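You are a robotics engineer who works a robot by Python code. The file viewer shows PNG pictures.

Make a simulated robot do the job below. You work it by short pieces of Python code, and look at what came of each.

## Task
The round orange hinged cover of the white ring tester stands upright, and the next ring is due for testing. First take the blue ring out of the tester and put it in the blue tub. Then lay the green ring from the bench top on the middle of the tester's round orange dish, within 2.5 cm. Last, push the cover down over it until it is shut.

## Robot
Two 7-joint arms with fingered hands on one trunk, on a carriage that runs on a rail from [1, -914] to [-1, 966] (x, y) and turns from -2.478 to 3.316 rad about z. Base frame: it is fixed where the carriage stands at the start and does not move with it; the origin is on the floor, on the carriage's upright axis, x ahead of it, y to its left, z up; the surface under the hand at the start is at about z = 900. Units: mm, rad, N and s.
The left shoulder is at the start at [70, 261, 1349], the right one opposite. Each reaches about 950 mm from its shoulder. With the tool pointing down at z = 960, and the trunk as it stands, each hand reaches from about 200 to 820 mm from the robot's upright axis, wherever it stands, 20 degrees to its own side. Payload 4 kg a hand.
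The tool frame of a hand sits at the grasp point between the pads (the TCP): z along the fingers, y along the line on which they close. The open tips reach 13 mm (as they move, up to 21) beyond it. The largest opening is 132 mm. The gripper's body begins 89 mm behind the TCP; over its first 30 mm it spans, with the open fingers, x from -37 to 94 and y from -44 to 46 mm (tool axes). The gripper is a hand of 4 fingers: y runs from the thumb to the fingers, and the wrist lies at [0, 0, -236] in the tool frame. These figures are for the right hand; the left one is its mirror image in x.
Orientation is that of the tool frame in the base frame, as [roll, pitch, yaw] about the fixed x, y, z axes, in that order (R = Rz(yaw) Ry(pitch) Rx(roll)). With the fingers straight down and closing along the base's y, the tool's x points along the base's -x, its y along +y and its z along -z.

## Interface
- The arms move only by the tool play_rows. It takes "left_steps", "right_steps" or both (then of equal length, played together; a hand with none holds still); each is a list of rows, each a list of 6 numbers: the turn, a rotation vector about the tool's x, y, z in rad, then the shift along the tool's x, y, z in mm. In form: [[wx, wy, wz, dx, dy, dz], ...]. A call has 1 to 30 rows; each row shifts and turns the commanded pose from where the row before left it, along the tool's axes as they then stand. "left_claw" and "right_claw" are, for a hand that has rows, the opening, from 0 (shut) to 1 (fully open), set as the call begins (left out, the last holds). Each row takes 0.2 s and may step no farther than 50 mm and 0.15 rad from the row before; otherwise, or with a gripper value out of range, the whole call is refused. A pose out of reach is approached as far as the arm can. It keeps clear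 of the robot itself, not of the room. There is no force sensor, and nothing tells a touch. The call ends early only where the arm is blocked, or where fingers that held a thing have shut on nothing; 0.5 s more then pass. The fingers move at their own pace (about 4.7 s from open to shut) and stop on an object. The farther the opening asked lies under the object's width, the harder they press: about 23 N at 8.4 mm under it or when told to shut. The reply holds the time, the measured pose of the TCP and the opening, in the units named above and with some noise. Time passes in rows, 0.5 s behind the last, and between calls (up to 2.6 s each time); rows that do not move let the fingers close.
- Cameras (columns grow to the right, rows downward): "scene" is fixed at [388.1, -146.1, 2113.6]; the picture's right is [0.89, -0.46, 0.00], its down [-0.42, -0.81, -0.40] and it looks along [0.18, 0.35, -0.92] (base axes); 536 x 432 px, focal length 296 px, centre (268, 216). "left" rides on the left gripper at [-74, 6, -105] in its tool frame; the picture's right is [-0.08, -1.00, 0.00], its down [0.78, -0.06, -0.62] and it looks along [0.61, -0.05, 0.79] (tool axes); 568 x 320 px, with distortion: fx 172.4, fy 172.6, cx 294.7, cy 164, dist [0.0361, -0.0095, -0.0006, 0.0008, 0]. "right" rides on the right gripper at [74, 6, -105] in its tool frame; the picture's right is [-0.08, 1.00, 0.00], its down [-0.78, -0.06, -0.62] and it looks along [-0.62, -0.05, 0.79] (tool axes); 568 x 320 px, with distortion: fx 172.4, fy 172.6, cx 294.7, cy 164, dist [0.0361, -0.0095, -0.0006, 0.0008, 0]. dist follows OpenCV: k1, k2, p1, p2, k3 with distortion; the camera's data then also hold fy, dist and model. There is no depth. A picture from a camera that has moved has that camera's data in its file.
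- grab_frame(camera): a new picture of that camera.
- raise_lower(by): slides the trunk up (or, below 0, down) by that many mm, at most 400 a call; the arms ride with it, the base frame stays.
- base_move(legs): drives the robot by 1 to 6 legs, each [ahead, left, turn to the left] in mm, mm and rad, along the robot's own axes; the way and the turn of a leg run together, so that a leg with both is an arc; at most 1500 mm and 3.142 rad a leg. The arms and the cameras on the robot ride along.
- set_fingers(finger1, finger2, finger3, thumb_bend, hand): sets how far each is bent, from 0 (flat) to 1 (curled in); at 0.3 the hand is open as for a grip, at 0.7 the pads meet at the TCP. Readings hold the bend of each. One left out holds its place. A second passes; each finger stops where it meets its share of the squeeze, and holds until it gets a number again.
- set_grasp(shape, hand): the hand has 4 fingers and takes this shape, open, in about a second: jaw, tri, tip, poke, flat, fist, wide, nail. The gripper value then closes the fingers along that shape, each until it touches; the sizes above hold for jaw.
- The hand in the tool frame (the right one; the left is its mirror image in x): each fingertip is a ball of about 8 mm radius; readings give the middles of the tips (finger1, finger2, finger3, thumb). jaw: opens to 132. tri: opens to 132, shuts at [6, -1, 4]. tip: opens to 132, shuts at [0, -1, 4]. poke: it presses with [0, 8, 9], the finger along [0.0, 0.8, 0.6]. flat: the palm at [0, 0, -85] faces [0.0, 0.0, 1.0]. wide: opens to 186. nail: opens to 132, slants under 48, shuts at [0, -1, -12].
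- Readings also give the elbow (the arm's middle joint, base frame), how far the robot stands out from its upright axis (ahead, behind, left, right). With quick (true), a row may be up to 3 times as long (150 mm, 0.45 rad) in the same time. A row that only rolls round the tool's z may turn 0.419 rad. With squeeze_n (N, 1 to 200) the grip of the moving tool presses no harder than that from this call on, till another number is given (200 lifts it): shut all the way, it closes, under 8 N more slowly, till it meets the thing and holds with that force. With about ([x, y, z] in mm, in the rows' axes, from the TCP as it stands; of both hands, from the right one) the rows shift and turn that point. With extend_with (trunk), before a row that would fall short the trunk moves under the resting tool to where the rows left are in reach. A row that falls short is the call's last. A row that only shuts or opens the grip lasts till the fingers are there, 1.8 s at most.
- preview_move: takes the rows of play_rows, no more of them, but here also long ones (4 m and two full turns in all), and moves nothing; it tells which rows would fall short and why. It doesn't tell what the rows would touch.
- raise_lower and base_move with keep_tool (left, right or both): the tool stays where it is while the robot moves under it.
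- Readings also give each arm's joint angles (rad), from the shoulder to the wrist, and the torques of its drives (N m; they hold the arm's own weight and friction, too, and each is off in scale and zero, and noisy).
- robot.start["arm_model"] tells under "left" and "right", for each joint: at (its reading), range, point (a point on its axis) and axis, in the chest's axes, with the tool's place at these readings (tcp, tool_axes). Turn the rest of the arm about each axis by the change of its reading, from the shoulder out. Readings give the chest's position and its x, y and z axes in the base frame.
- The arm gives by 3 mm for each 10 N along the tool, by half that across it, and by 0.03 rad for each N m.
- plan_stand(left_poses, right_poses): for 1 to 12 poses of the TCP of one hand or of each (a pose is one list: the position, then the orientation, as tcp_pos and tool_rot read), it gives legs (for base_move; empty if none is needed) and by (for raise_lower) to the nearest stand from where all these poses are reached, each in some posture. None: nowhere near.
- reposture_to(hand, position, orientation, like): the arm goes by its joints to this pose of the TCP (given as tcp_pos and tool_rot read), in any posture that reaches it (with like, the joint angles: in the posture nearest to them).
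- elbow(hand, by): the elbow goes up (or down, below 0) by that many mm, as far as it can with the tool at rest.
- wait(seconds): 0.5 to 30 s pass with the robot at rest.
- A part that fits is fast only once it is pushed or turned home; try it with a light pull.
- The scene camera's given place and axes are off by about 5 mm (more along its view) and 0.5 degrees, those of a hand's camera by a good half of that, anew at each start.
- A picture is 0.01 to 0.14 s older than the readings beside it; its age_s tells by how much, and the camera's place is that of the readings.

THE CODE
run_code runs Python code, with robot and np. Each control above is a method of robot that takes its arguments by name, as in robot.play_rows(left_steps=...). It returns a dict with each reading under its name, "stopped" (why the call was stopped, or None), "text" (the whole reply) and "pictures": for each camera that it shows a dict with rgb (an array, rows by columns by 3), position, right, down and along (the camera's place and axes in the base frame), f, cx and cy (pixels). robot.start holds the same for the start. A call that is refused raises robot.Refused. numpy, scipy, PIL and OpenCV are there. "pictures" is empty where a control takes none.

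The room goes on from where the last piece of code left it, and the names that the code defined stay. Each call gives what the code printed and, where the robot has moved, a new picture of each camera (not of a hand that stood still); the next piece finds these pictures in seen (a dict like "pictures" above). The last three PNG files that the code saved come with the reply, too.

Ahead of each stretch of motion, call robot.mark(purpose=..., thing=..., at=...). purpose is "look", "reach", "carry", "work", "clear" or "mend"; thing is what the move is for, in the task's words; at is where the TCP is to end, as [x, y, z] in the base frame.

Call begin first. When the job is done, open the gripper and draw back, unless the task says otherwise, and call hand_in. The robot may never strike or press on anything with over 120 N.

Request:
begin()

```text
The code runs in /workdir/runs/start0.
time_s: 0.0
left_tcp_pos: [382.4, 452.7, 1464.3]
left_tool_rot: [-3.141, 0.0, -3.141]
left_finger_gap: 132.0
left_shape: jaw
left_bend: [0.3, 0.3, 0.3, 0.3]
left_fingertips: [[-23.1, 74.0, 5.1], [0.2, 74.2, 4.7], [22.7, 73.5, 5.8], [-0.1, -76.9, 3.9]]
left_joint angles: [0.112, 2.318, 0.157, 1.578, -0.805, 1.792, -1.456]
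left_joint torques: [8.4, 9.58, 5.13, -4.91, 0.83, -0.09, 0.14]
left_elbow: [73.3, 531.5, 1606.0]
right_tcp_pos: [483.3, 30.4, 1379.0]
right_tool_rot: [3.141, -0.001, 3.141]
right_finger_gap: 131.9
right_shape: jaw
right_bend: [0.3, 0.3, 0.3, 0.3]
right_fingertips: [[22.9, 74.4, 5.1], [-0.3, 75.0, 4.8], [-23.1, 74.7, 4.2], [0.0, -74.6, 4.4]]
right_joint angles: [1.892, 0.122, -1.166, 1.653, 1.953, -1.962, 0.103]
right_joint torques: [20.02, 1.66, 8.4, -1.79, -0.72, 0.11, -0.01]
right_elbow: [418.9, -277.1, 1477.4]
trunk travel left (down, up): [-826.0, 114.0]
robot x, y, heading: [0.3, -1.8, -0.003]
stands out: [523.0, 219.0, 1176.0, 1124.0]
chest position: [-0.2, 0.0, 1347.6]
chest axes: [[1.0, 0.0, 0.0], [0.0, 1.0, 0.0], [0.0, 0.0, 1.0]]
at 0 s; pictures: scene, right, left
```

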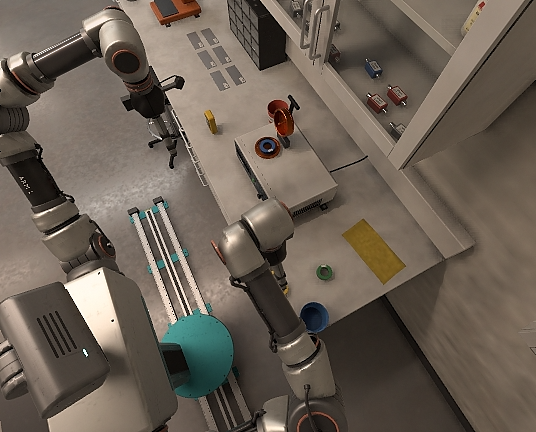

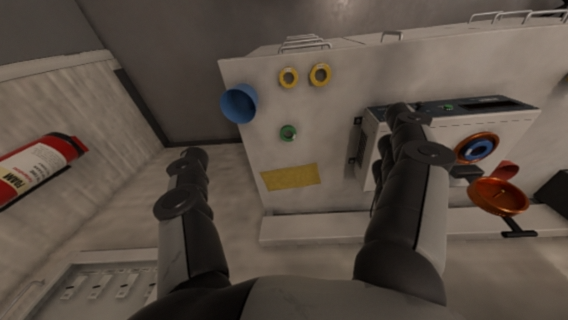

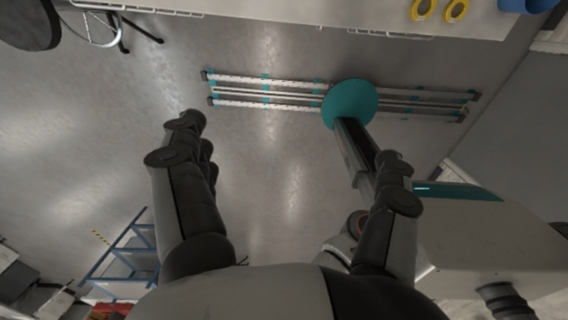

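```python
import numpy as np, cv2, json
from PIL import Image
from scipy.spatial.transform import Rotation as Rot
S=robot.start
print(S.keys())
for k,p in S['pictures'].items():
    print(k,{a:b for a,b in p.items() if a!='rgb'})
print(S['arm_model'])
def crop(p,box,scale,name):
    im=Image.fromarray(np.asarray(p['rgb']).astype(np.uint8)).crop(box)
    im=im.resize((im.width*scale,im.height*scale),Image.BICUBIC); im.save(name)
P0=S['pictures']
crop(P0['scene'],(220,80,360,230),7,'a.png')
crop(P0['right'],(420,80,568,250),6,'b.png')
crop(P0['right'],(200,30,380,200),6,'c.png')
```

```text
dict_keys(['stopped', 'text', 'time_s', 'left_tcp_pos', 'left_tool_rot', 'left_finger_gap', 'left_shape', 'left_bend', 'left_fingertips', 'left_joint angles', 'left_joint torques', 'left_elbow', 'right_tcp_pos', 'right_tool_rot', 'right_finger_gap', 'right_shape', 'right_bend', 'right_fingertips', 'right_joint angles', 'right_joint torques', 'right_elbow', 'trunk travel left (down, up)', 'robot x, y, heading', 'stands out', 'chest position', 'chest axes', 'pictures', 'arm_model'])
scene {'position': array([ 388.1, -146.1, 2113.6]), 'right': array([ 0.8882, -0.4595,  0.    ]), 'down': array([-0.4214, -0.8145, -0.3986]), 'along': array([ 0.1832,  0.3541, -0.9171]), 'f': 295.6, 'cx': 268.0, 'cy': 216.0, 'age_s': 0.061}
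right {'position': array([ 409.1,   37.4, 1483.6]), 'right': array([0.0769, 0.997 , 0.0011]), 'down': array([ 0.7851, -0.0613,  0.6162]), 'along': array([ 0.6144, -0.0466, -0.7876]), 'f': 172.4, 'cx': 294.7, 'cy': 164.0, 'fy': 172.6, 'dist': array([ 0.0361, -0.0095, -0.0006,  0.0008,  0.    ]), 'model': 'radial', 'age_s': 0.031}
left {'position': array([ 456.3,  457.1, 1570.3]), 'right': array([ 0.0777, -0.997 , -0.0011]), 'down': array([-0.7852, -0.0619,  0.6162]), 'along': array([-0.6144, -0.0471, -0.7876]), 'f': 172.4, 'cx': 294.7, 'cy': 164.0, 'fy': 172.6, 'dist': array([ 0.0361, -0.0095, -0.0006,  0.0008,  0.    ]), 'model': 'radial', 'age_s': 0.044}
{'left': {'at': [0.11205, 2.31745, 0.1576, 1.57813, -0.80442, 1.79263, -1.4556], 'range': [[-1.15192, 2.96706], [-0.40143, 2.56563], [-2.56563, 2.56563], [0.03491, 2.51327], [-2.86234, 2.86234], [-2.00713, 2.00713], [-3.00197, 3.00197]], 'point': [[70.0, 187.9, 0.0], [70.0, 261.0, 0.0], [61.5, 343.1, 75.4], [72.0, 531.1, 258.5], [172.3, 542.3, 303.0], [382.6, 452.8, 352.4], [382.6, 452.8, 297.4]], 'axis': [[0.0, -1.0, 0.0], [0.9937, 0.0, 0.1119], [0.076, -0.734, -0.6749], [0.2371, 0.6707, -0.7028], [-0.969, 0.1121, -0.22], [0.1149, 0.9934, 0.0], [0.0, 0.0, 1.0]], 'slides': [False, False, False, False, False, False, False], 'tcp': [382.6, 452.7, 116.1], 'tool_axes': [[-1.0, -0.0001, 0.0], [-0.0001, 1.0, 0.0], [0.0, 0.0, -1.0]]}, 'right': {'at': [1.89246, 0.12252, -1.16675, 1.65195, 1.9539, -1.96227, 0.10245], 'range': [[-1.15192, 2.96706], [-0.40143, 2.56563], [-2.56563, 2.56563], [0.03491, 2.51327], [-2.86234, 2.86234], [-2.00713, 2.00713], [-3.00197, 3.00197]], 'point': [[70.0, -188.0, 0.0], [70.0, -261.1, 0.0], [175.3, -274.7, 35.1], [420.3, -278.0, 129.7], [439.7, -182.3, 180.9], [483.0, 30.9, 266.7], [483.0, 30.9, 211.7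]], 'axis': [[0.0, -1.0, 0.0], [0.3162, 0.0, -0.9487], [0.9416, -0.1222, 0.3138], [-0.3363, -0.3902, 0.8571], [-0.094, 0.9195, 0.3817], [0.9948, 0.1015, 0.0005], [0.0004, 0.0002, -1.0]], 'slides': [False, False, False, False, False, False, False], 'tcp': [483.1, 30.9, 30.4], 'tool_axes': [[-1.0, 0.0008, -0.0004], [0.0008, 1.0, 0.0002], [0.0004, 0.0002, -1.0]]}}
at 0 s; pictures: a.png, b.png, c.png
```

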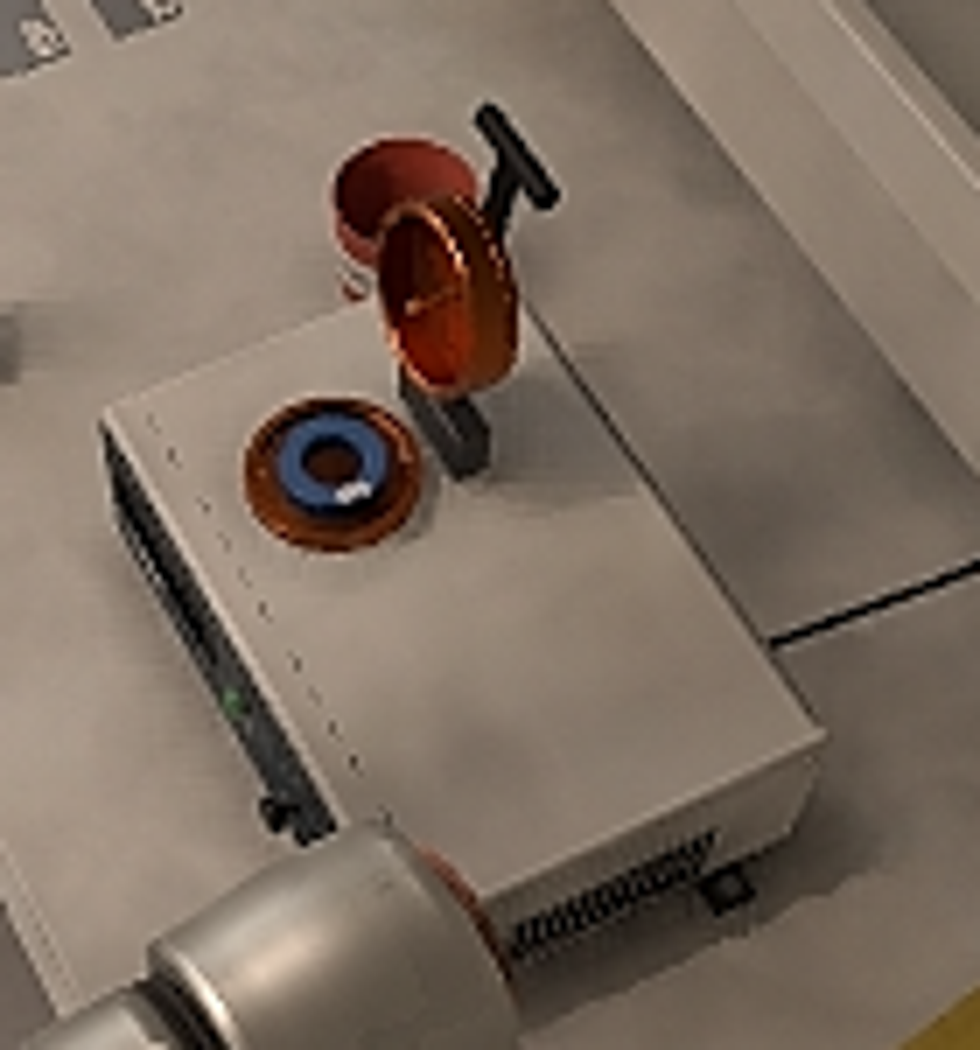

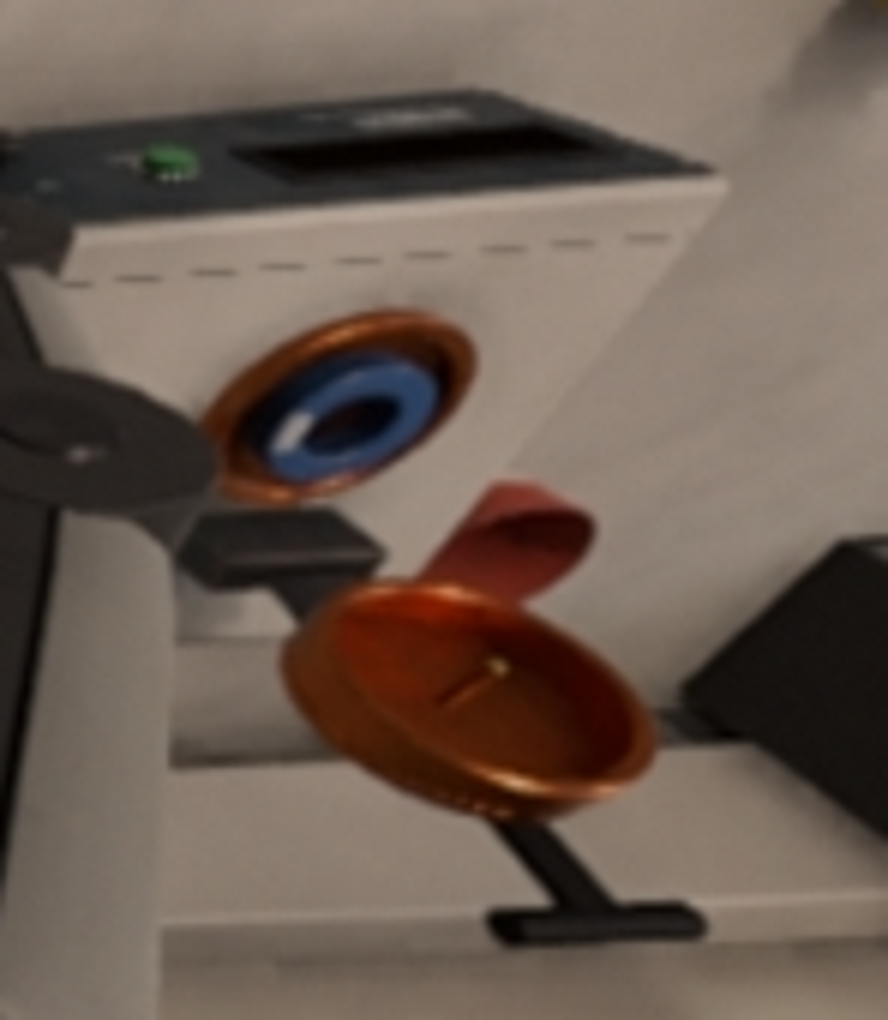

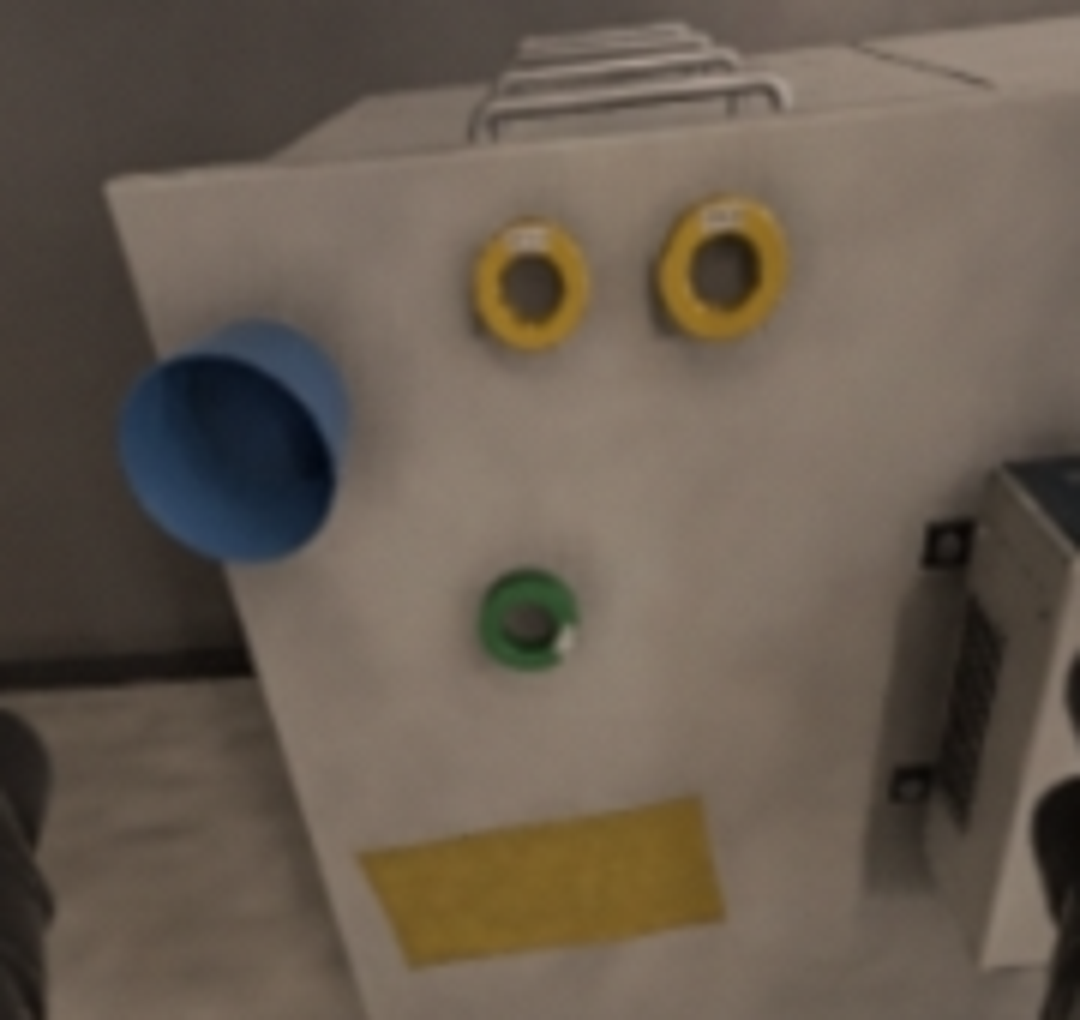

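```python
def ray(p,uv):
    u,v=uv
    if 'dist' in p:
        K=np.array([[p['f'],0,p['cx']],[0,p['fy'],p['cy']],[0,0,1]])
        x,y=cv2.undistortPointsIter(np.array([[[u,v]]],float),K,np.array(p['dist']),None,None,(3,100,1e-9))[0,0]
    else:
        x,y=(u-p['cx'])/p['f'],(v-p['cy'])/p['f']
    d=x*np.array(p['right'])+y*np.array(p['down'])+np.array(p['along'])
    return np.array(p['position'],float),d/np.linalg.norm(d)
def proj(p,X):
    X=np.atleast_2d(X)-np.array(p['position'])
    c=np.stack([X@p['right'],X@p['down'],X@p['along']],1)
    if 'dist' in p:
        K=np.array([[p['f'],0,p['cx']],[0,p['fy'],p['cy']],[0,0,1]])
        return cv2.projectPoints(c,np.zeros(3),np.zeros(3),K,np.array(p['dist']))[0][:,0]
    return np.stack([p['cx']+p['f']*c[:,0]/c[:,2],p['cy']+p['f']*c[:,1]/c[:,2]],1)
def onz(p,uv,z):
    o,d=ray(p,uv); return o+d*(z-o[2])/d[2]
def tri(*obs):
    A=np.zeros((3,3));b=np.zeros(3);rs=[]
    for p,uv in obs:
        o,d=ray(p,uv);M=np.eye(3)-np.outer(d,d);A+=M;b+=M@o;rs.append((o,M))
    X=np.linalg.solve(A,b)
    return X.round(1),[round(float(np.linalg.norm(M@(X-o))),1) for o,M in rs]
def cc(box,s,xy): return (box[0]+xy[0]/s-0.5,box[1]+xy[1]/s-0.5)
A=lambda x,y:cc((220,80),7,(x,y)); B=lambda x,y:cc((420,80),6,(x,y)); C=lambda x,y:cc((200,30),6,(x,y))
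sc,rr=P0['scene'],P0['right']
print('blue ring top',tri((sc,A(332,460)),(rr,B(355,420))))
print('label',tri((sc,A(352,491)),(rr,B(290,432))))
print('dish',tri((sc,A(333,474)),(rr,B(338,407))))
print('handle near end',tri((sc,A(548,197)),(rr,B(500,925))))
print('handle far end',tri((sc,A(485,112)),(rr,B(698,920))))
print('pin tip',tri((sc,A(412,308)),(rr,B(497,667))))
print('tester corner FL',tri((sc,A(104,412)),(rr,B(726,183))))
print('green btn',tri((sc,A(233,701)),(rr,B(170,161))))
print('green ring',tri((sc,(324.5,271.5)),(rr,C(528,620))))
print('tub',tri((sc,(314.5,316.5)),(rr,C(228,458))))
print('yellow',onz(rr,C(530,285),915),onz(rr,C(725,268),915))
crop(sc,(270,200,450,350),6,'a.png')
crop(sc,(220,0,536,260),4,'b.png')
crop(P0['left'],(380,0,568,80),6,'c.png')
```

```text
blue ring top (array([ 762.6,  590.7, 1015.7]), [1.2, 1.2])
label (array([ 763.1,  558.9, 1020. ]), [1.2, 1.2])
dish (array([ 760.5,  587.1, 1006.9]), [2.0, 2.0])
handle near end (array([ 878.7,  547.2, 1230.1]), [1.8, 1.8])
handle far end (array([ 874.1,  616.5, 1234.2]), [0.7, 0.7])
pin tip (array([ 812.2,  579.7, 1143.3]), [0.2, 0.2])
tester corner FL (array([651.3, 705. , 999.7]), [1.2, 1.2])
green btn (array([645.6, 502.8, 934.5]), [0.4, 0.4])
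green ring (array([722.5, -10. , 890.5]), [4.8, 4.8])
tub (array([ 578.9, -142.2,  976.9]), [3.5, 3.5])
yellow [522.91606525   8.5694308  915.        ] [523.0657985  105.05566052 915.        ]
at 0 s; pictures: a.png, b.png, c.png
```

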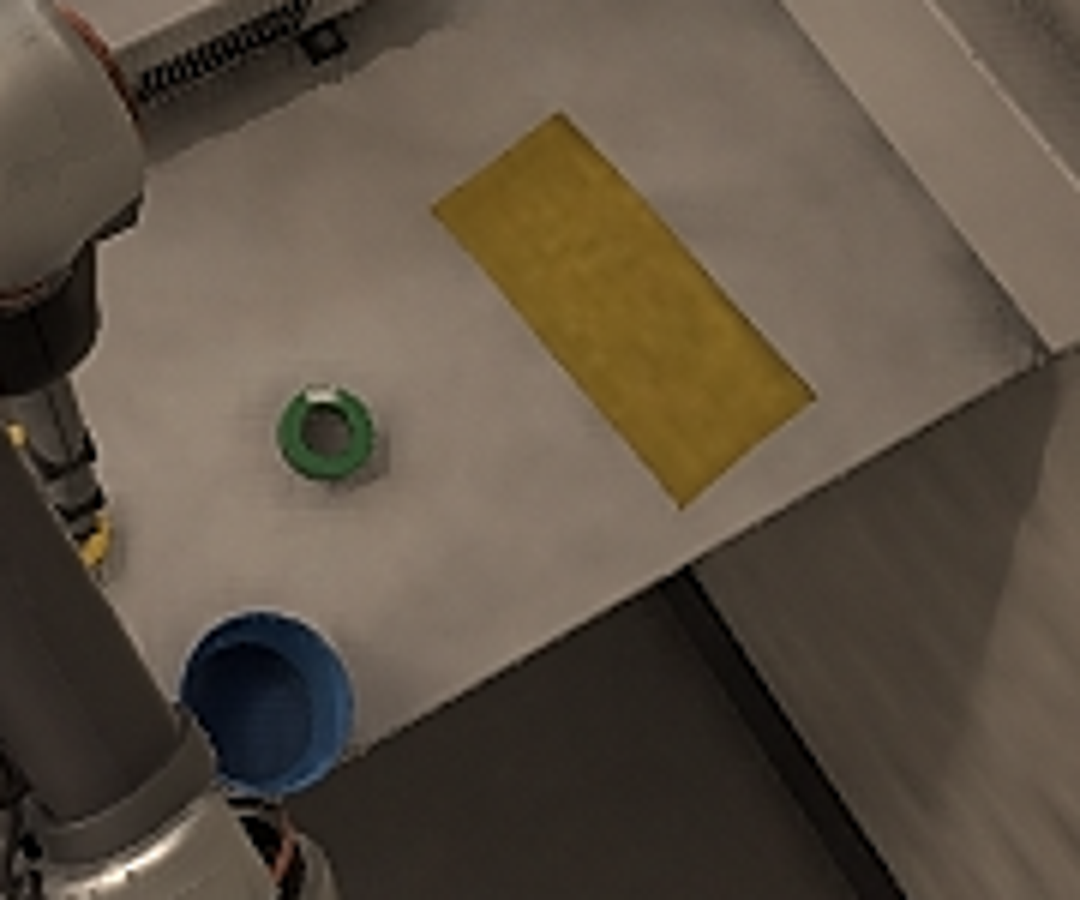

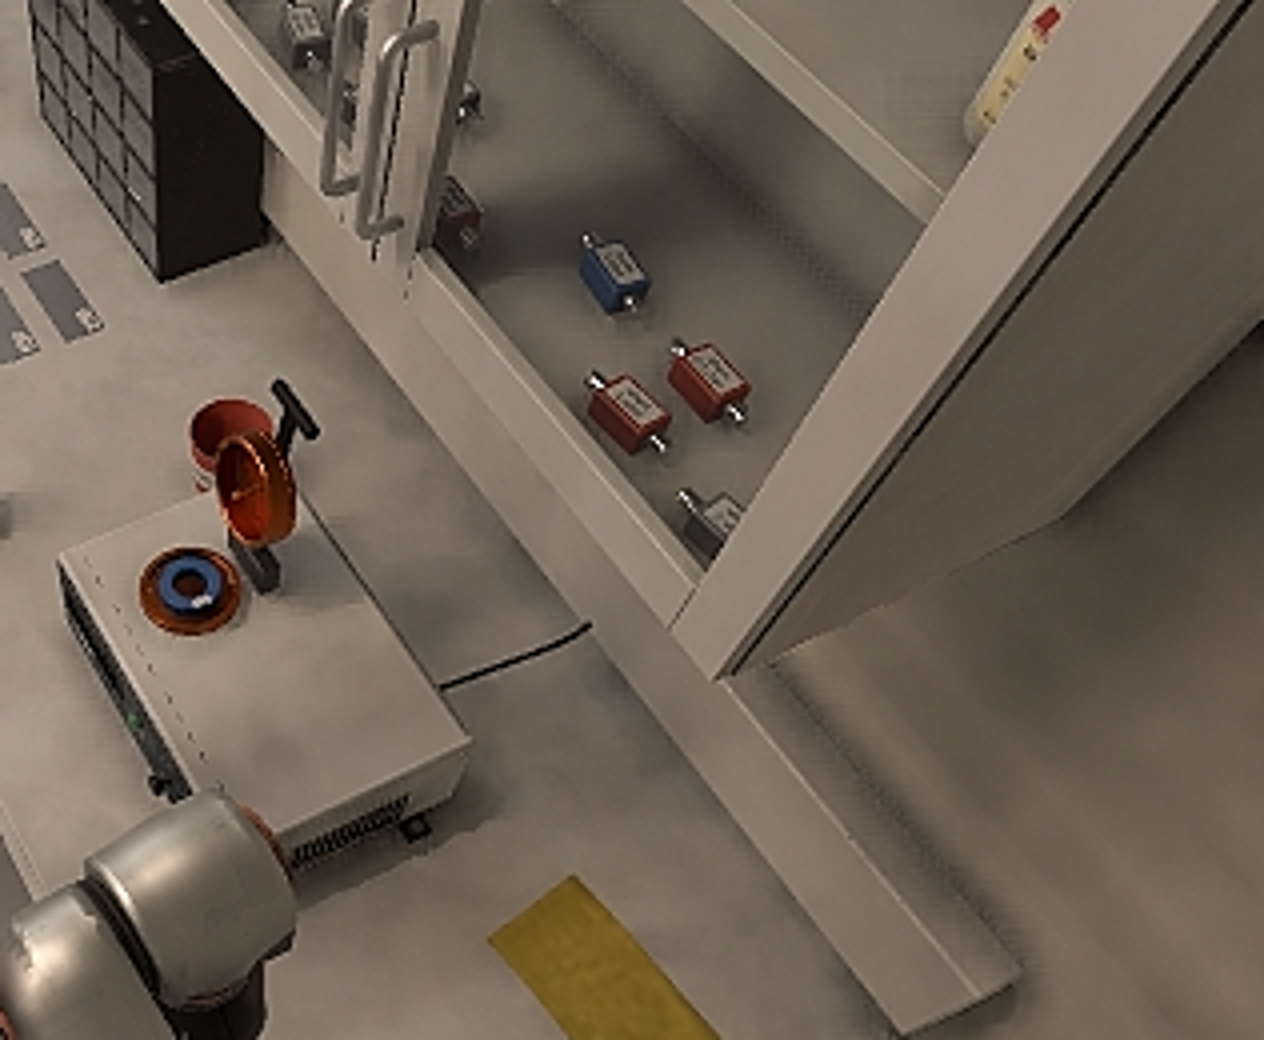

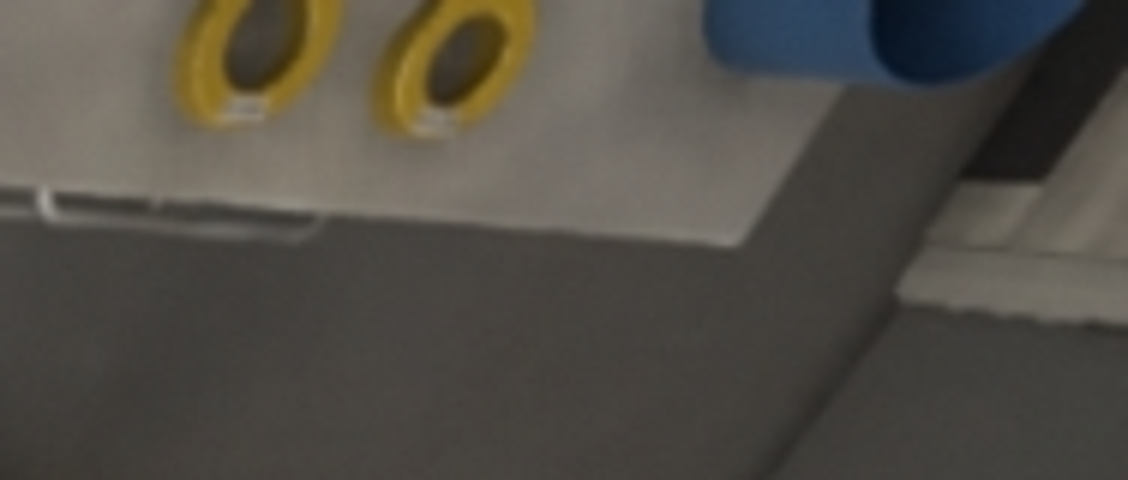

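```python
ll=P0['left']
D=lambda x,y:cc((270,200),6,(x,y)); E=lambda x,y:cc((220,0),4,(x,y)); F=lambda x,y:cc((380,0),6,(x,y))
print('bench corner',tri((ll,F(738,245)),(rr,C(106,186))))
print('y1 label',tri((ll,F(433,122)),(rr,C(528,238))))
print('y2 label',tri((ll,F(243,108)),(rr,C(724,218))))
for a,b in [((560,112),(700,796)),((431,208),(724,920)),((681,510),(411,969)),((817,399),(357,855))]:
    pass
for a,b in [((431,208),(700,796)),((560,112),(724,920)),((817,399),(411,969)),((681,510),(357,855))]:
    print('cloth',tri((sc,D(*a)),(rr,C(*b))))
print('green',tri((sc,D(326,431)),(rr,C(528,621))), tri((sc,D(320,396)),(rr,C(567,639))))
print('foot',tri((sc,A(727,885)),(rr,C(911,785))))
print('tester back right top',tri((sc,A(826,733)),(rr,C(1075,965))))
print('tester BR',onz(sc,A(826,733),1000),'FR',onz(rr,C(1080,560),1000))
for z in (1350,1400,1450,1500):
    print(z,'cab front corner',onz(sc,E(722,680),z).round(),'back',onz(sc,E(1058,520),z).round(), 'front2',onz(sc,E(165,0),z).round())
print('wall',onz(sc,E(1018,975),1000),onz(sc,E(902,1033),1000))
# sizes
def circ(p,pts,z):
    X=np.array([onz(p,q,z) for q in pts])[:,:2]
    Am=np.c_[2*X,np.ones(len(X))];s=np.linalg.lstsq(Am,(X**2).sum(1),rcond=None)[0]
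    return s[:2].round(1),round(2*np.sqrt(s[2]+s[0]**2+s[1]**2),1)
print('blue',circ(sc,[A(276,460),A(332,411),A(388,460),A(332,508)],1020))
print('dish',circ(sc,[A(244,474),A(333,396),A(423,474),A(333,552)],1007))
print('green',circ(sc,[D(277,432),D(326,385),D(376,432),D(326,481)],890),circ(rr,[C(479,620),C(528,572),C(579,620),C(528,671)],890))
print('tub',circ(sc,[D(180,700),D(266,611),D(354,703),D(266,796)],977),circ(rr,[C(120,440),C(210,354),C(338,480),C(250,563)],977))
```

```text
bench corner (array([ 468. , -195.6,  888.9]), [1.9, 1.9])
y1 label (array([501.9,   9.7, 912.3]), [1.0, 1.0])
y2 label (array([500.6, 104.2, 915.8]), [0.9, 0.9])
cloth (array([884.5, 100.9, 872.7]), [3.6, 3.6])
cloth (array([1014.1,  120.7,  872.8]), [3.9, 3.9])
cloth (array([1046.3, -145.2,  877.8]), [2.4, 2.4])
cloth (array([ 912.4, -163.7,  883.2]), [1.6, 1.6])
green (array([717.6,  -9.3, 901.1]), [4.6, 4.6]) (array([725.5,  13.4, 910.6]), [2.9, 2.9])
foot (array([890.1, 258. , 866.6]), [3.9, 3.9])
tester back right top (array([ 929.5,  296.7, 1018.3]), [25.1, 25.1])
tester BR [ 945.1836857   278.89804049 1000.        ] FR [ 651.16347221  272.25458757 1000.        ]
1350 cab front corner [ 966.  101. 1350.] back [1300.   99. 1350.] front2 [ 962. 1029. 1350.]
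1400 cab front corner [ 928.   85. 1400.] back [1240.   83. 1400.] front2 [ 925.  952. 1400.]
1450 cab front corner [ 890.   69. 1450.] back [1180.   67. 1450.] front2 [ 887.  875. 1450.]
1500 cab front corner [ 852.   53. 1500.] back [1121.   51. 1500.] front2 [ 849.  798. 1500.]
wall [1279.27495984 -194.20609598 1000.        ] [1138.03786649 -187.37546275 1000.        ]
blue (array([762.3, 587.8]), np.float64(74.0))
dish (array([762.7, 586.5]), np.float64(119.5))
green (array([723.6,  -5.5]), np.float64(68.2)) (array([721.7, -13.1]), np.float64(67.1))
tub (array([ 580.5, -139.8]), np.float64(106.5)) (array([ 579.1, -143. ]), np.float64(103.2))
at 0 s; pictures: none, as the robot has not moved
```

```python
AM=S['arm_model']['right']
def fk(q):
    pts=[np.array(p,float) for p in AM['point']];ax=[np.array(a,float) for a in AM['axis']]
    R=np.eye(3);t=np.zeros(3);out=[]
    for i in range(7):
        out.append(R@pts[i]+t)
        Ri=Rot.from_rotvec(ax[i]/np.linalg.norm(ax[i])*(q[i]-AM['at'][i])).as_matrix()
        ti=pts[i]-Ri@pts[i]
        t=R@ti+t;R=R@Ri
    return R@np.array(AM['tcp'])+t,R@np.array(AM['tool_axes']).T,out
from scipy.optimize import least_squares
rng=np.array(AM['range'])
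def ik(p,R,stand,q0):
    y,th,z=stand;Rc=Rot.from_euler('z',th).as_matrix();c=np.array([0,y,z])
    pl=Rc.T@(np.array(p)-c);Rl=Rc.T@R
    def f(q):
        a,b,_=fk(q);return np.r_[(a-pl),300*Rot.from_matrix(b.T@Rl).as_rotvec(),1.0*(q-q0)]
    s=least_squares(f,np.clip(q0,rng[:,0]+.01,rng[:,1]-.01),bounds=(rng[:,0],rng[:,1]))
    a,b,o=fk(s.x)
    return s.x,np.linalg.norm(s.fun[:6]),Rc@o[3]+c
RD=np.diag([-1.,1,-1])
def ori(tilt=0,yaw=0,roll=0):  # tilt: fingers lean to +x ; roll about tool z
    return Rot.from_euler('z',yaw).as_matrix()@Rot.from_euler('y',-tilt).as_matrix()@RD@Rot.from_euler('z',roll).as_matrix()
def pose(p,R): return list(map(float,p))+list(map(float,Rot.from_matrix(R).as_euler('xyz')))
print(ori(.7,0,np.pi/2).round(2))
poses=[((715,588,1160),ori(.08)),((762,588,1016),ori(.08)),((680,300,1090),ori(0)),((580,-141,1000),ori(0)),((720,-10,900),ori(0.08)),((762,588,1016),ori(.08)),((880,582,1235),ori(.75,0,np.pi/2)),((640,582,1060),ori(.9,0,np.pi/2))]
print(robot.plan_stand(right_poses=[pose(*p) for p in poses])['text'])
for stand in [(470,.5,1348),(430,.6,1348),(520,.45,1348)]:
    q=np.array(AM['at']);print(stand)
    for p,R in poses:
        q,e,el=ik(p,R,stand,q);print('  ',p,q.round(2),round(e,1),el.round())
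print('cab handle',[onz(sc,E(365,232),z).round() for z in (1400,1450,1500,1550)])
```

```text
[[-0.    0.76  0.64]
 [ 1.    0.    0.  ]
 [-0.    0.64 -0.76]]
legs: [[-0.3, 375.7, 0.0], [0.0, 0.0, 1.047]]
by: 0.0
(470, 0.5, 1348)
   (715, 588, 1160) [ 1.57  0.58 -1.45  1.53  1.49 -1.68 -0.13] 0.0 [ 561.  275. 1352.]
   (762, 588, 1016) [ 1.39  0.5  -1.55  1.27  1.36 -1.44 -0.29] 0.0 [ 554.  303. 1287.]
   (680, 300, 1090) [ 1.45  1.3  -1.49  1.99  1.53 -1.55 -0.38] 0.0 [ 468.   29. 1334.]
   (580, -141, 1000) [ 1.42  1.95 -1.81  1.62  1.61 -1.19 -1.42] 0.0 [ 261.  -92. 1357.]
   (720, -10, 900) [ 1.28  1.49 -1.9   1.4   1.63 -0.88 -1.17] 0.0 [ 412.  -23. 1321.]
   (762, 588, 1016) [ 1.56  0.49 -1.86  1.27  1.57 -1.27 -0.27] 0.0 [ 559.  310. 1336.]
   (880, 582, 1235) [ 1.63  0.56 -1.61  1.39  0.88 -1.4   1.39] 0.0 [ 560.  281. 1365.]
   (640, 582, 1060) [ 1.26  0.61 -1.79  2.09  0.35 -1.81  2.05] 0.0 [ 545.  256. 1242.]
(430, 0.6, 1348)
   (715, 588, 1160) [ 1.57  0.65 -1.45  1.55  1.48 -1.69 -0.08] 0.0 [ 579.  268. 1351.]
   (762, 588, 1016) [ 1.38  0.57 -1.54  1.3   1.36 -1.44 -0.23] 0.0 [ 572.  292. 1287.]
   (680, 300, 1090) [ 1.43  1.38 -1.48  2.06  1.53 -1.54 -0.3 ] 0.0 [ 491.   13. 1337.]
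   (580, -141, 1000) [ 1.44  2.1  -1.84  1.74  1.57 -1.18 -1.35] 0.0 [ 260. -116. 1361.]
   (720, -10, 900) [ 1.33  1.62 -1.99  1.53  1.57 -0.85 -1.05] 0.0 [ 422.  -50. 1333.]
   (762, 588, 1016) [ 1.58  0.55 -1.9   1.31  1.59 -1.25 -0.21] 0.0 [ 576.  301. 1342.]
   (880, 582, 1235) [ 1.66  0.64 -1.67  1.42  0.91 -1.41  1.45] 0.0 [ 578.  271. 1374.]
   (640, 582, 1060) [ 1.31  0.63 -1.84  2.09  0.41 -1.83  2.14] 0.0 [ 568.  265. 1258.]
(520, 0.45, 1348)
   (715, 588, 1160) [ 1.56  0.63 -1.44  1.59  1.49 -1.68 -0.17] 0.0 [ 549.  280. 1350.]
   (762, 588, 1016) [ 1.38  0.54 -1.54  1.33  1.35 -1.44 -0.32] 0.0 [ 545.  309. 1285.]
   (680, 300, 1090) [ 1.44  1.31 -1.48  1.95  1.53 -1.55 -0.48] 0.0 [ 442.   52. 1334.]
   (580, -141, 1000) [ 1.41  1.85 -1.8   1.43  1.67 -1.2  -1.57] 0.0 [ 270.  -47. 1353.]
   (720, -10, 900) [ 1.25  1.41 -1.86  1.22  1.73 -0.91 -1.34] 0.0 [ 408.   23. 1312.]
   (762, 588, 1016) [ 1.56  0.53 -1.86  1.33  1.56 -1.26 -0.3 ] 0.0 [ 550.  316. 1337.]
   (880, 582, 1235) [ 1.61  0.61 -1.59  1.44  0.88 -1.38  1.35] 0.0 [ 549.  288. 1361.]
   (640, 582, 1060) [ 1.23  0.68 -1.78  2.16  0.29 -1.78  2.  ] 0.0 [ 528.  252. 1237.]
cab handle [array([ 934.,  589., 1400.]), array([ 895.,  537., 1450.]), array([ 857.,  486., 1500.]), array([ 819.,  434., 1550.])]
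at 0 s; pictures: scene
```

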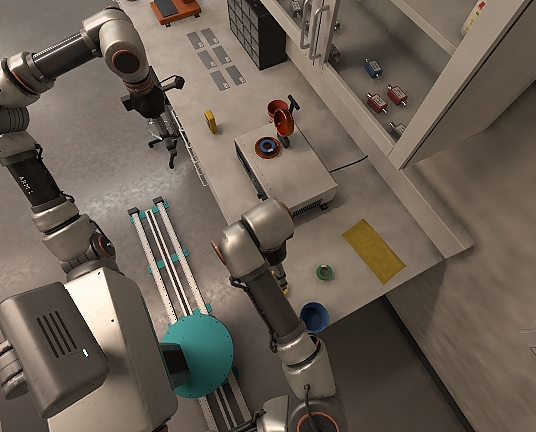

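```python
robot.mark(purpose="reach",thing="blue ring",at=[762,588,1018])
r=robot.base_move(legs=[[-1.5,472,0],[0,0,0.503]])
print(r['text'])
```

```text
time_s: 4.7
left_tcp_pos: [114.3, 1053.3, 1464.5]
left_tool_rot: [3.141, 0.001, -2.637]
left_finger_gap: 132.0
left_shape: jaw
left_bend: [0.3, 0.3, 0.3, 0.3]
left_fingertips: [[-23.1, 74.0, 5.1], [0.2, 74.2, 4.7], [22.7, 73.5, 5.8], [-0.1, -76.9, 3.9]]
left_joint angles: [0.112, 2.318, 0.157, 1.578, -0.805, 1.792, -1.456]
left_joint torques: [7.83, 9.78, 5.5, -5.04, 0.76, -0.05, 0.16]
left_elbow: [-196.4, 970.7, 1608.1]
right_tcp_pos: [406.8, 733.6, 1378.8]
right_tool_rot: [-3.141, 0.0, -2.637]
right_finger_gap: 131.9
right_shape: jaw
right_bend: [0.3, 0.3, 0.3, 0.3]
right_fingertips: [[22.9, 74.4, 5.1], [-0.3, 75.0, 4.8], [-23.1, 74.7, 4.2], [0.0, -74.6, 4.4]]
right_joint angles: [1.892, 0.122, -1.166, 1.653, 1.953, -1.962, 0.103]
right_joint torques: [20.04, 1.35, 8.16, -1.97, -0.73, 0.07, 0.02]
right_elbow: [501.2, 430.2, 1478.3]
trunk travel left (down, up): [-826.0, 114.0]
robot x, y, heading: [1.8, 471.5, 0.505]
stands out: [522.0, 878.0, 676.0, 1455.0]
chest position: [0.6, 472.0, 1349.1]
chest axes: [[0.8749, 0.4842, 0.0003], [-0.4842, 0.8749, -0.0007], [-0.0006, 0.0005, 1.0]]
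at 5 s; pictures: scene, right, left
```

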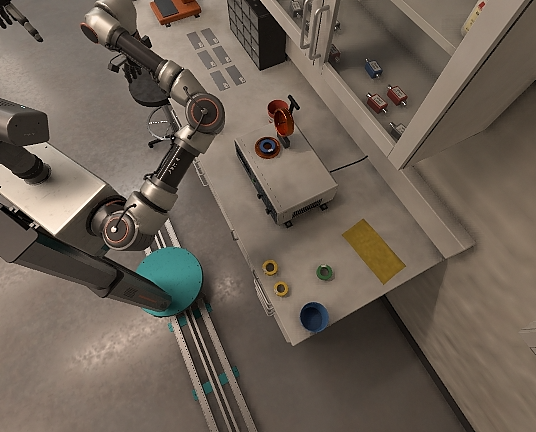

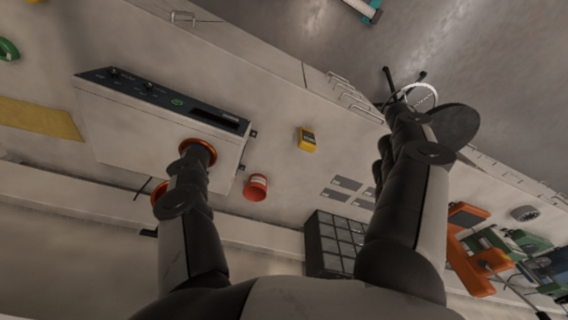

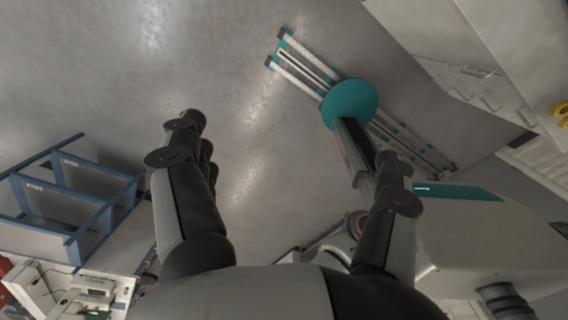

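```python
from scipy.spatial.transform import Slerp
P1=dict(seen); last=r
def cur(): return np.array(last['right_tcp_pos'],float),Rot.from_euler('xyz',last['right_tool_rot']).as_matrix()
def path(wps,step=40,astep=0.12,blend=40,start=None,ease=True):
    p0,R0=start if start is not None else cur()
    Ps=[p0]+[np.array(w[0],float) for w in wps];Rs=Rot.from_matrix([R0]+[w[1] for w in wps])
    seg=[max(np.linalg.norm(Ps[i+1]-Ps[i]),(Rs[i].inv()*Rs[i+1]).magnitude()*step/astep,1e-3) for i in range(len(wps))]
    s=np.r_[0,np.cumsum(seg)];sl=Slerp(s,Rs);Ps=np.array(Ps)
    lin=lambda t:np.array([np.interp(t,s,Ps[:,k]) for k in range(3)])
    def at(t):
        for i in range(1,len(s)-1):
            b=min(blend,seg[i-1]/2,seg[i]/2)
            if abs(t-s[i])<b:
                u=(t-s[i]+b)/(2*b);return (1-u)**2*lin(s[i]-b)+2*u*(1-u)*Ps[i]+u*u*lin(s[i]+b)
        return lin(t)
    n=1
    while True:
        w=np.ones(n)
        if ease and n>=3: w[0]=w[-1]=0.45
        if ease and n>=6: w[1]=w[-2]=0.8
        if s[-1]/w.sum()<=step: break
        n+=1
    ts=np.minimum(np.cumsum(w)/w.sum()*s[-1],s[-1])
    return [(at(t),sl(t).as_matrix()) for t in ts]
def torows(ps,start=None):
    p,R=start if start is not None else cur();rows=[]
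    for q,Q in ps:
        rows.append([float(v) for v in np.r_[Rot.from_matrix(R.T@Q).as_rotvec(),R.T@(q-p)]]);p,R=q,Q
    return rows
def show(r):
    for k in ('stopped','time_s','right_tcp_pos','right_tool_rot','right_finger_gap','right_bend','right_fingertips','right_joint angles','right_joint torques','right_elbow','chest position'): print(k,r.get(k))
def play(ps,claw=None,**kw):
    global last
    a=dict(right_steps=torows(ps),**kw)
    if claw is not None: a['right_claw']=claw
    last=robot.play_rows(**a);show(last);return last
ps=path([((705,588,1105),ori(.08))])
print(len(ps),robot.preview_move(right_steps=torows(ps))['text'])
robot.mark(purpose="reach",thing="blue ring",at=[705,588,1105])
r=play(ps,claw=0.76)
```

```text
13 every row is in reach
right fingertips at the last pose, as now bent (base frame): [[683.0, 661.0, 1098.0], [706.0, 661.0, 1100.0], [729.0, 661.0, 1102.0], [706.0, 512.0, 1101.0]]
stopped None
time_s 7.7
right_tcp_pos [704.8, 587.1, 1105.2]
right_tool_rot [3.137, 0.079, -3.138]
right_finger_gap 100.3
right_bend [0.4, 0.4, 0.4, 0.4]
right_fingertips [[22.4, 58.1, 4.1], [-1.0, 59.1, 5.2], [-23.0, 57.7, 4.6], [0.2, -60.0, 2.8]]
right_joint angles [1.606, 0.618, -1.656, 1.593, 1.518, -1.492, -0.089]
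right_joint torques [23.11, -1.07, 9.21, -0.17, -0.93, 0.2, 0.05]
right_elbow [561.1, 266.0, 1353.9]
chest position [-0.5, 471.7, 1348.5]
at 8 s; pictures: scene, right
```

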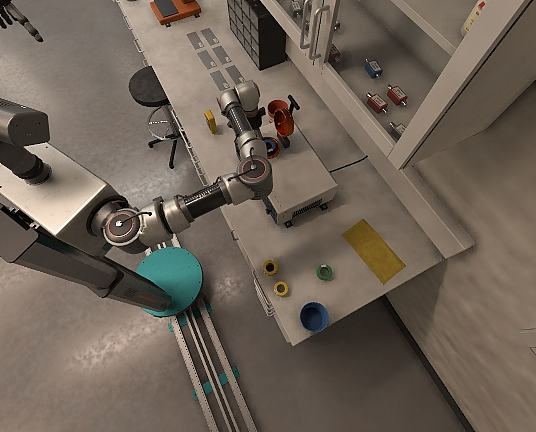

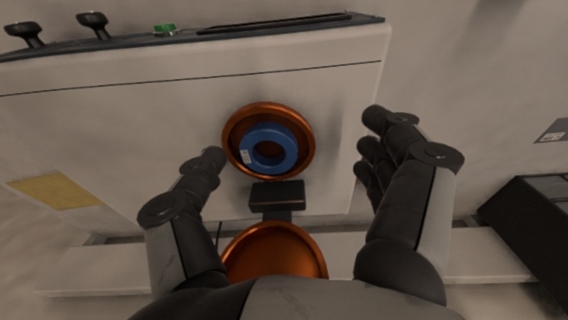

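```python
def avg(cam,n=5):
    fr=[robot.grab_frame(camera=cam)['pictures'][cam] for i in range(n)]
    p=dict(fr[-1]);p['rgb']=np.mean([f['rgb'] for f in fr],0)
    for k in ('position','right','down','along'): p[k]=np.mean([f[k] for f in fr],0)
    return p
def cropg(p,box,scale,name,g=0.7,pts=None):
    a=(255*(np.asarray(p['rgb'],float)/255)**g).astype(np.uint8)
    im=Image.fromarray(a).crop(box);im=np.array(im.resize((im.width*scale,im.height*scale),Image.BICUBIC))
    if pts is not None:
        for X,col in pts:
            for u,v in proj(p,X): cv2.circle(im,(int(round((u+.5-box[0])*scale)),int(round((v+.5-box[1])*scale))),2,col,-1)
    Image.fromarray(im).save(name)
R2=avg('right');print({k:v for k,v in R2.items() if k!='rgb'})
cropg(R2,(210,90,330,230),8,'a.png')
cropg(rr,(440,120,520,195),12,'b.png')
cropg(sc,(248,90,308,165),14,'c.png')
```

```text
{'position': array([ 623.6,  592.9, 1204.9]), 'right': array([0.0737, 0.9972, 0.0114]), 'down': array([ 0.7337, -0.0619,  0.6767]), 'along': array([ 0.6754, -0.0416, -0.7362]), 'f': 172.4, 'cx': 294.7, 'cy': 164.0, 'fy': 172.6, 'dist': array([ 0.0361, -0.0095, -0.0006,  0.0008,  0.    ]), 'model': 'radial', 'age_s': 0.03}
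at 8 s; pictures: a.png, b.png, c.png
```

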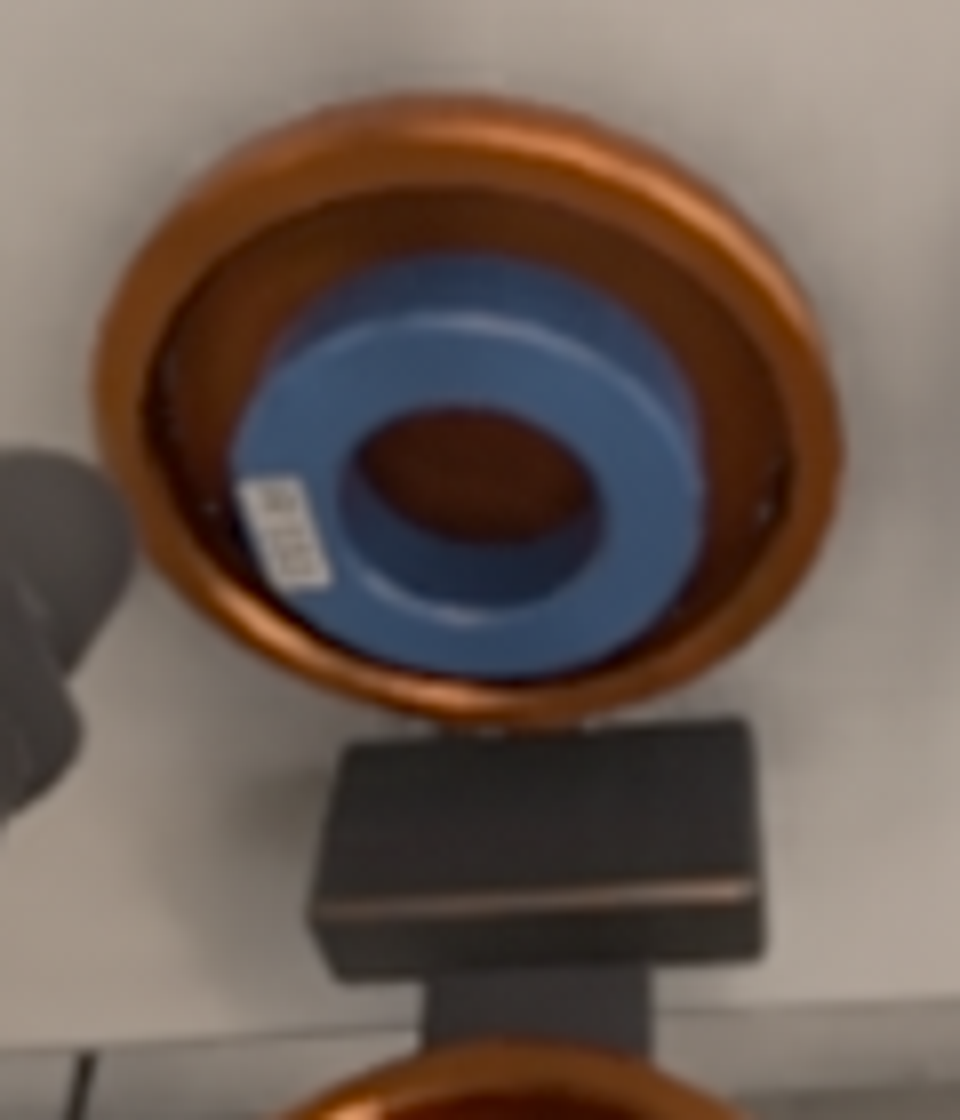

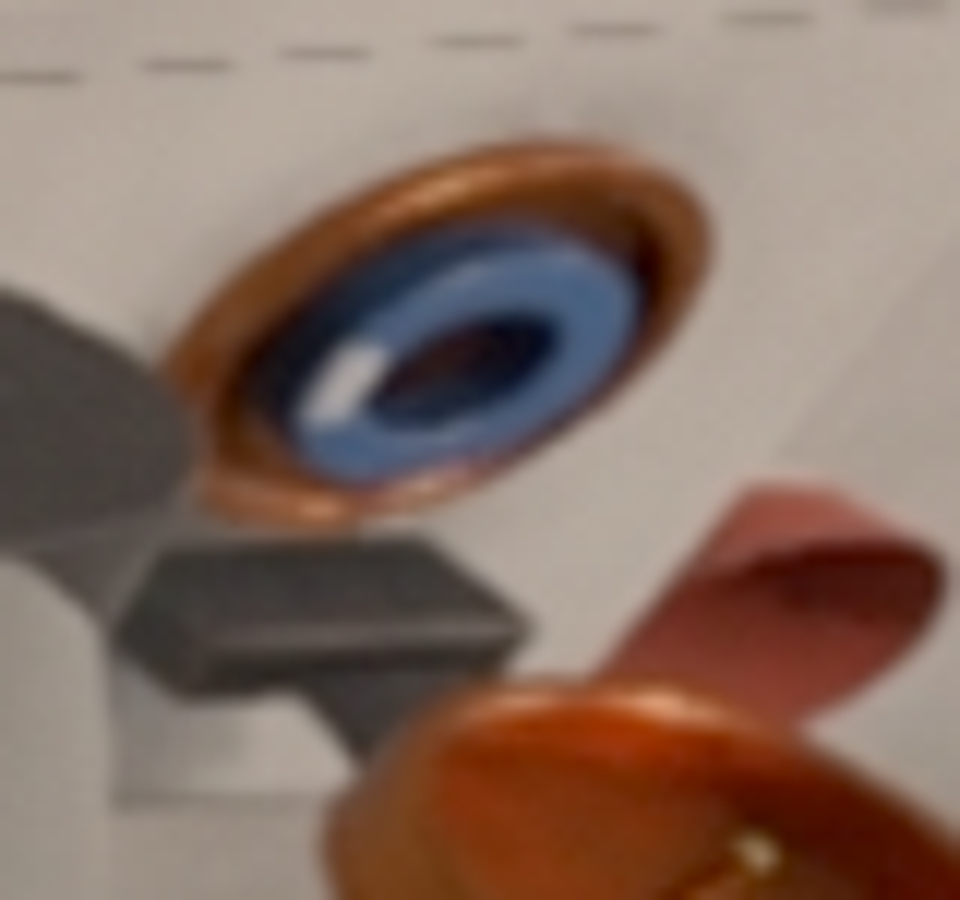

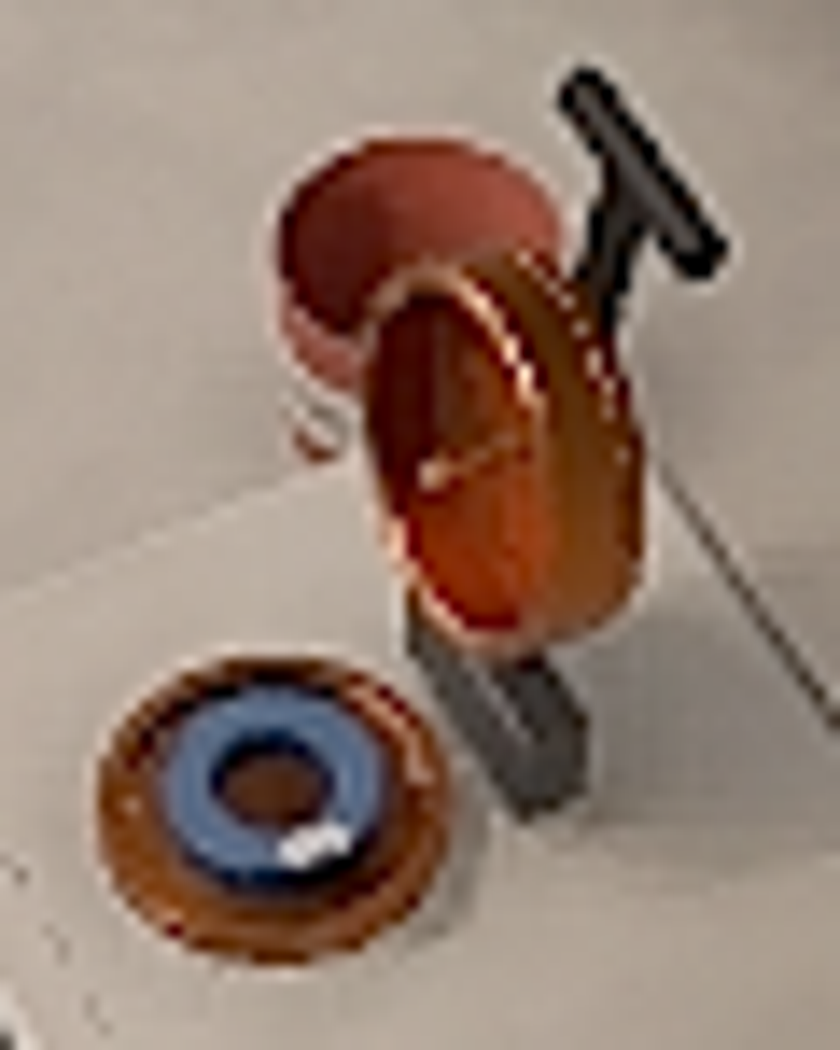

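```python
G=lambda x,y:cc((210,90),8,(x,y)); H=lambda x,y:cc((440,120),12,(x,y)); I=lambda x,y:cc((248,90),14,(x,y))
print('label',tri((R2,G(286,533)),(rr,H(343,385)),(sc,I(313,843))),tri((R2,G(286,533)),(rr,H(343,385))))
print('FL corner',tri((R2,(391.5,24.5)),(rr,B(726,183)),(sc,A(104,412))))
print('hinge bottom R',tri((R2,G(345,745)),(rr,H(170,545))),'L',tri((R2,G(748,718)),(rr,H(420,537))))
print('hinge top front R',tri((R2,G(308,915)),(rr,H(205,640))),'L',tri((R2,G(763,888)),(rr,H(528,628))))
print('hinge top back R',tri((R2,G(338,980)),(rr,H(190,697))))
def fitcirc(obs,x0):
    def f(x):
        return np.concatenate([[np.linalg.norm(onz(p,q,x[2])[:2]-x[:2])-x[3] for q in pts] for p,pts in obs])
    s=least_squares(f,x0);return s.x.round(1),np.abs(s.fun).max().round(1)
top2=[G(232,470),G(300,355),G(450,312),G(600,357),G(703,500),G(650,625),G(500,678),G(350,640)]
top1=[H(293,440),H(350,340),H(450,268),H(560,243),H(640,300),H(590,385),H(450,460),H(350,484)]
print('ring top',fitcirc([(R2,top2),(rr,top1)],[762,588,1018,37]))
in2=[G(340,490),G(380,425),G(465,402),G(560,435),G(608,520),G(570,590),G(480,616),G(380,580)]
in1=[H(370,405),H(420,350),H(510,312),H(560,335),H(510,395),H(420,430)]
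print('ring hole',fitcirc([(R2,in2),(rr,in1)],[762,588,1018,20]))
d2=[G(140,410),G(220,255),G(430,187),G(650,250),G(793,450),G(720,605),G(510,686),G(300,632),G(185,530)]
d1=[H(215,430),H(290,310),H(420,215),H(560,188),H(665,260),H(620,365),H(300,488)]
print('dish inner rim',fitcirc([(R2,d2),(rr,d1)],[762,588,1010,50]))
for z in (1000,1005,1010,1015,1020,1025):
    print(z,'ring top',circ(R2,top2,z),'dish in',circ(R2,d2,z),'ring bottom',onz(R2,G(450,252),z).round(1),onz(R2,G(490,545),z).round(1))
```

```text
label (array([ 746.7,  531.2, 1051.7]), [2.6, 6.4, 7.3]) (array([ 745.4,  528.1, 1049.2]), [2.9, 2.9])
FL corner (array([ 643.1,  677.5, 1023.5]), [4.9, 4.4, 7.5])
hinge bottom R (array([ 802.4,  521.3, 1039.8]), [2.6, 2.6]) L (array([ 810.4,  592.9, 1032.5]), [2.0, 2.0])
hinge top front R (array([ 813.1,  516.9, 1066.8]), [3.3, 3.3]) L (array([ 812.8,  593.4, 1067.8]), [2.3, 2.3])
hinge top back R (array([ 829.6,  518.6, 1069.9]), [2.5, 2.5])
ring top (array([ 745.4,  554.3, 1046.5,   34.2]), np.float64(6.5))
ring hole (array([ 746.4,  554.8, 1047.7,   19. ]), np.float64(6.7))
dish inner rim (array([ 744. ,  554.2, 1040. ,   46.3]), np.float64(6.9))
1000 ring top (array([787.5, 543. ]), np.float64(88.4)) dish in (array([777.5, 544.9]), np.float64(115.4)) ring bottom [ 732.3  549.2 1000. ] [ 795.   545.1 1000. ]
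1005 ring top (array([783.5, 544.2]), np.float64(86.2)) dish in (array([773.7, 546.1]), np.float64(112.6)) ring bottom [ 729.7  550.3 1005. ] [ 790.8  546.3 1005. ]
1010 ring top (array([779.5, 545.4]), np.float64(84.1)) dish in (array([770. , 547.3]), np.float64(109.8)) ring bottom [ 727.   551.3 1010. ] [ 786.6  547.5 1010. ]
1015 ring top (array([775.5, 546.6]), np.float64(81.9)) dish in (array([766.2, 548.4]), np.float64(106.9)) ring bottom [ 724.4  552.4 1015. ] [ 782.5  548.6 1015. ]
1020 ring top (array([771.5, 547.9]), np.float64(79.8)) dish in (array([762.5, 549.6]), np.float64(104.1)) ring bottom [ 721.7  553.5 1020. ] [ 778.3  549.8 1020. ]
1025 ring top (array([767.5, 549.1]), np.float64(77.6)) dish in (array([758.7, 550.8]), np.float64(101.3)) ring bottom [ 719.1  554.5 1025. ] [ 774.1  551.  1025. ]
at 8 s; pictures: none, as the robot has not moved
```

```python
R1=P1['right'];SC1=P1['scene']
cropg(R1,(0,20,280,220),5,'a.png')
cropg(R2,(0,0,420,240),4,'b.png')
cropg(SC1,(225,120,415,350),6,'c.png')
```

```text
at 8 s; pictures: a.png, b.png, c.png
```

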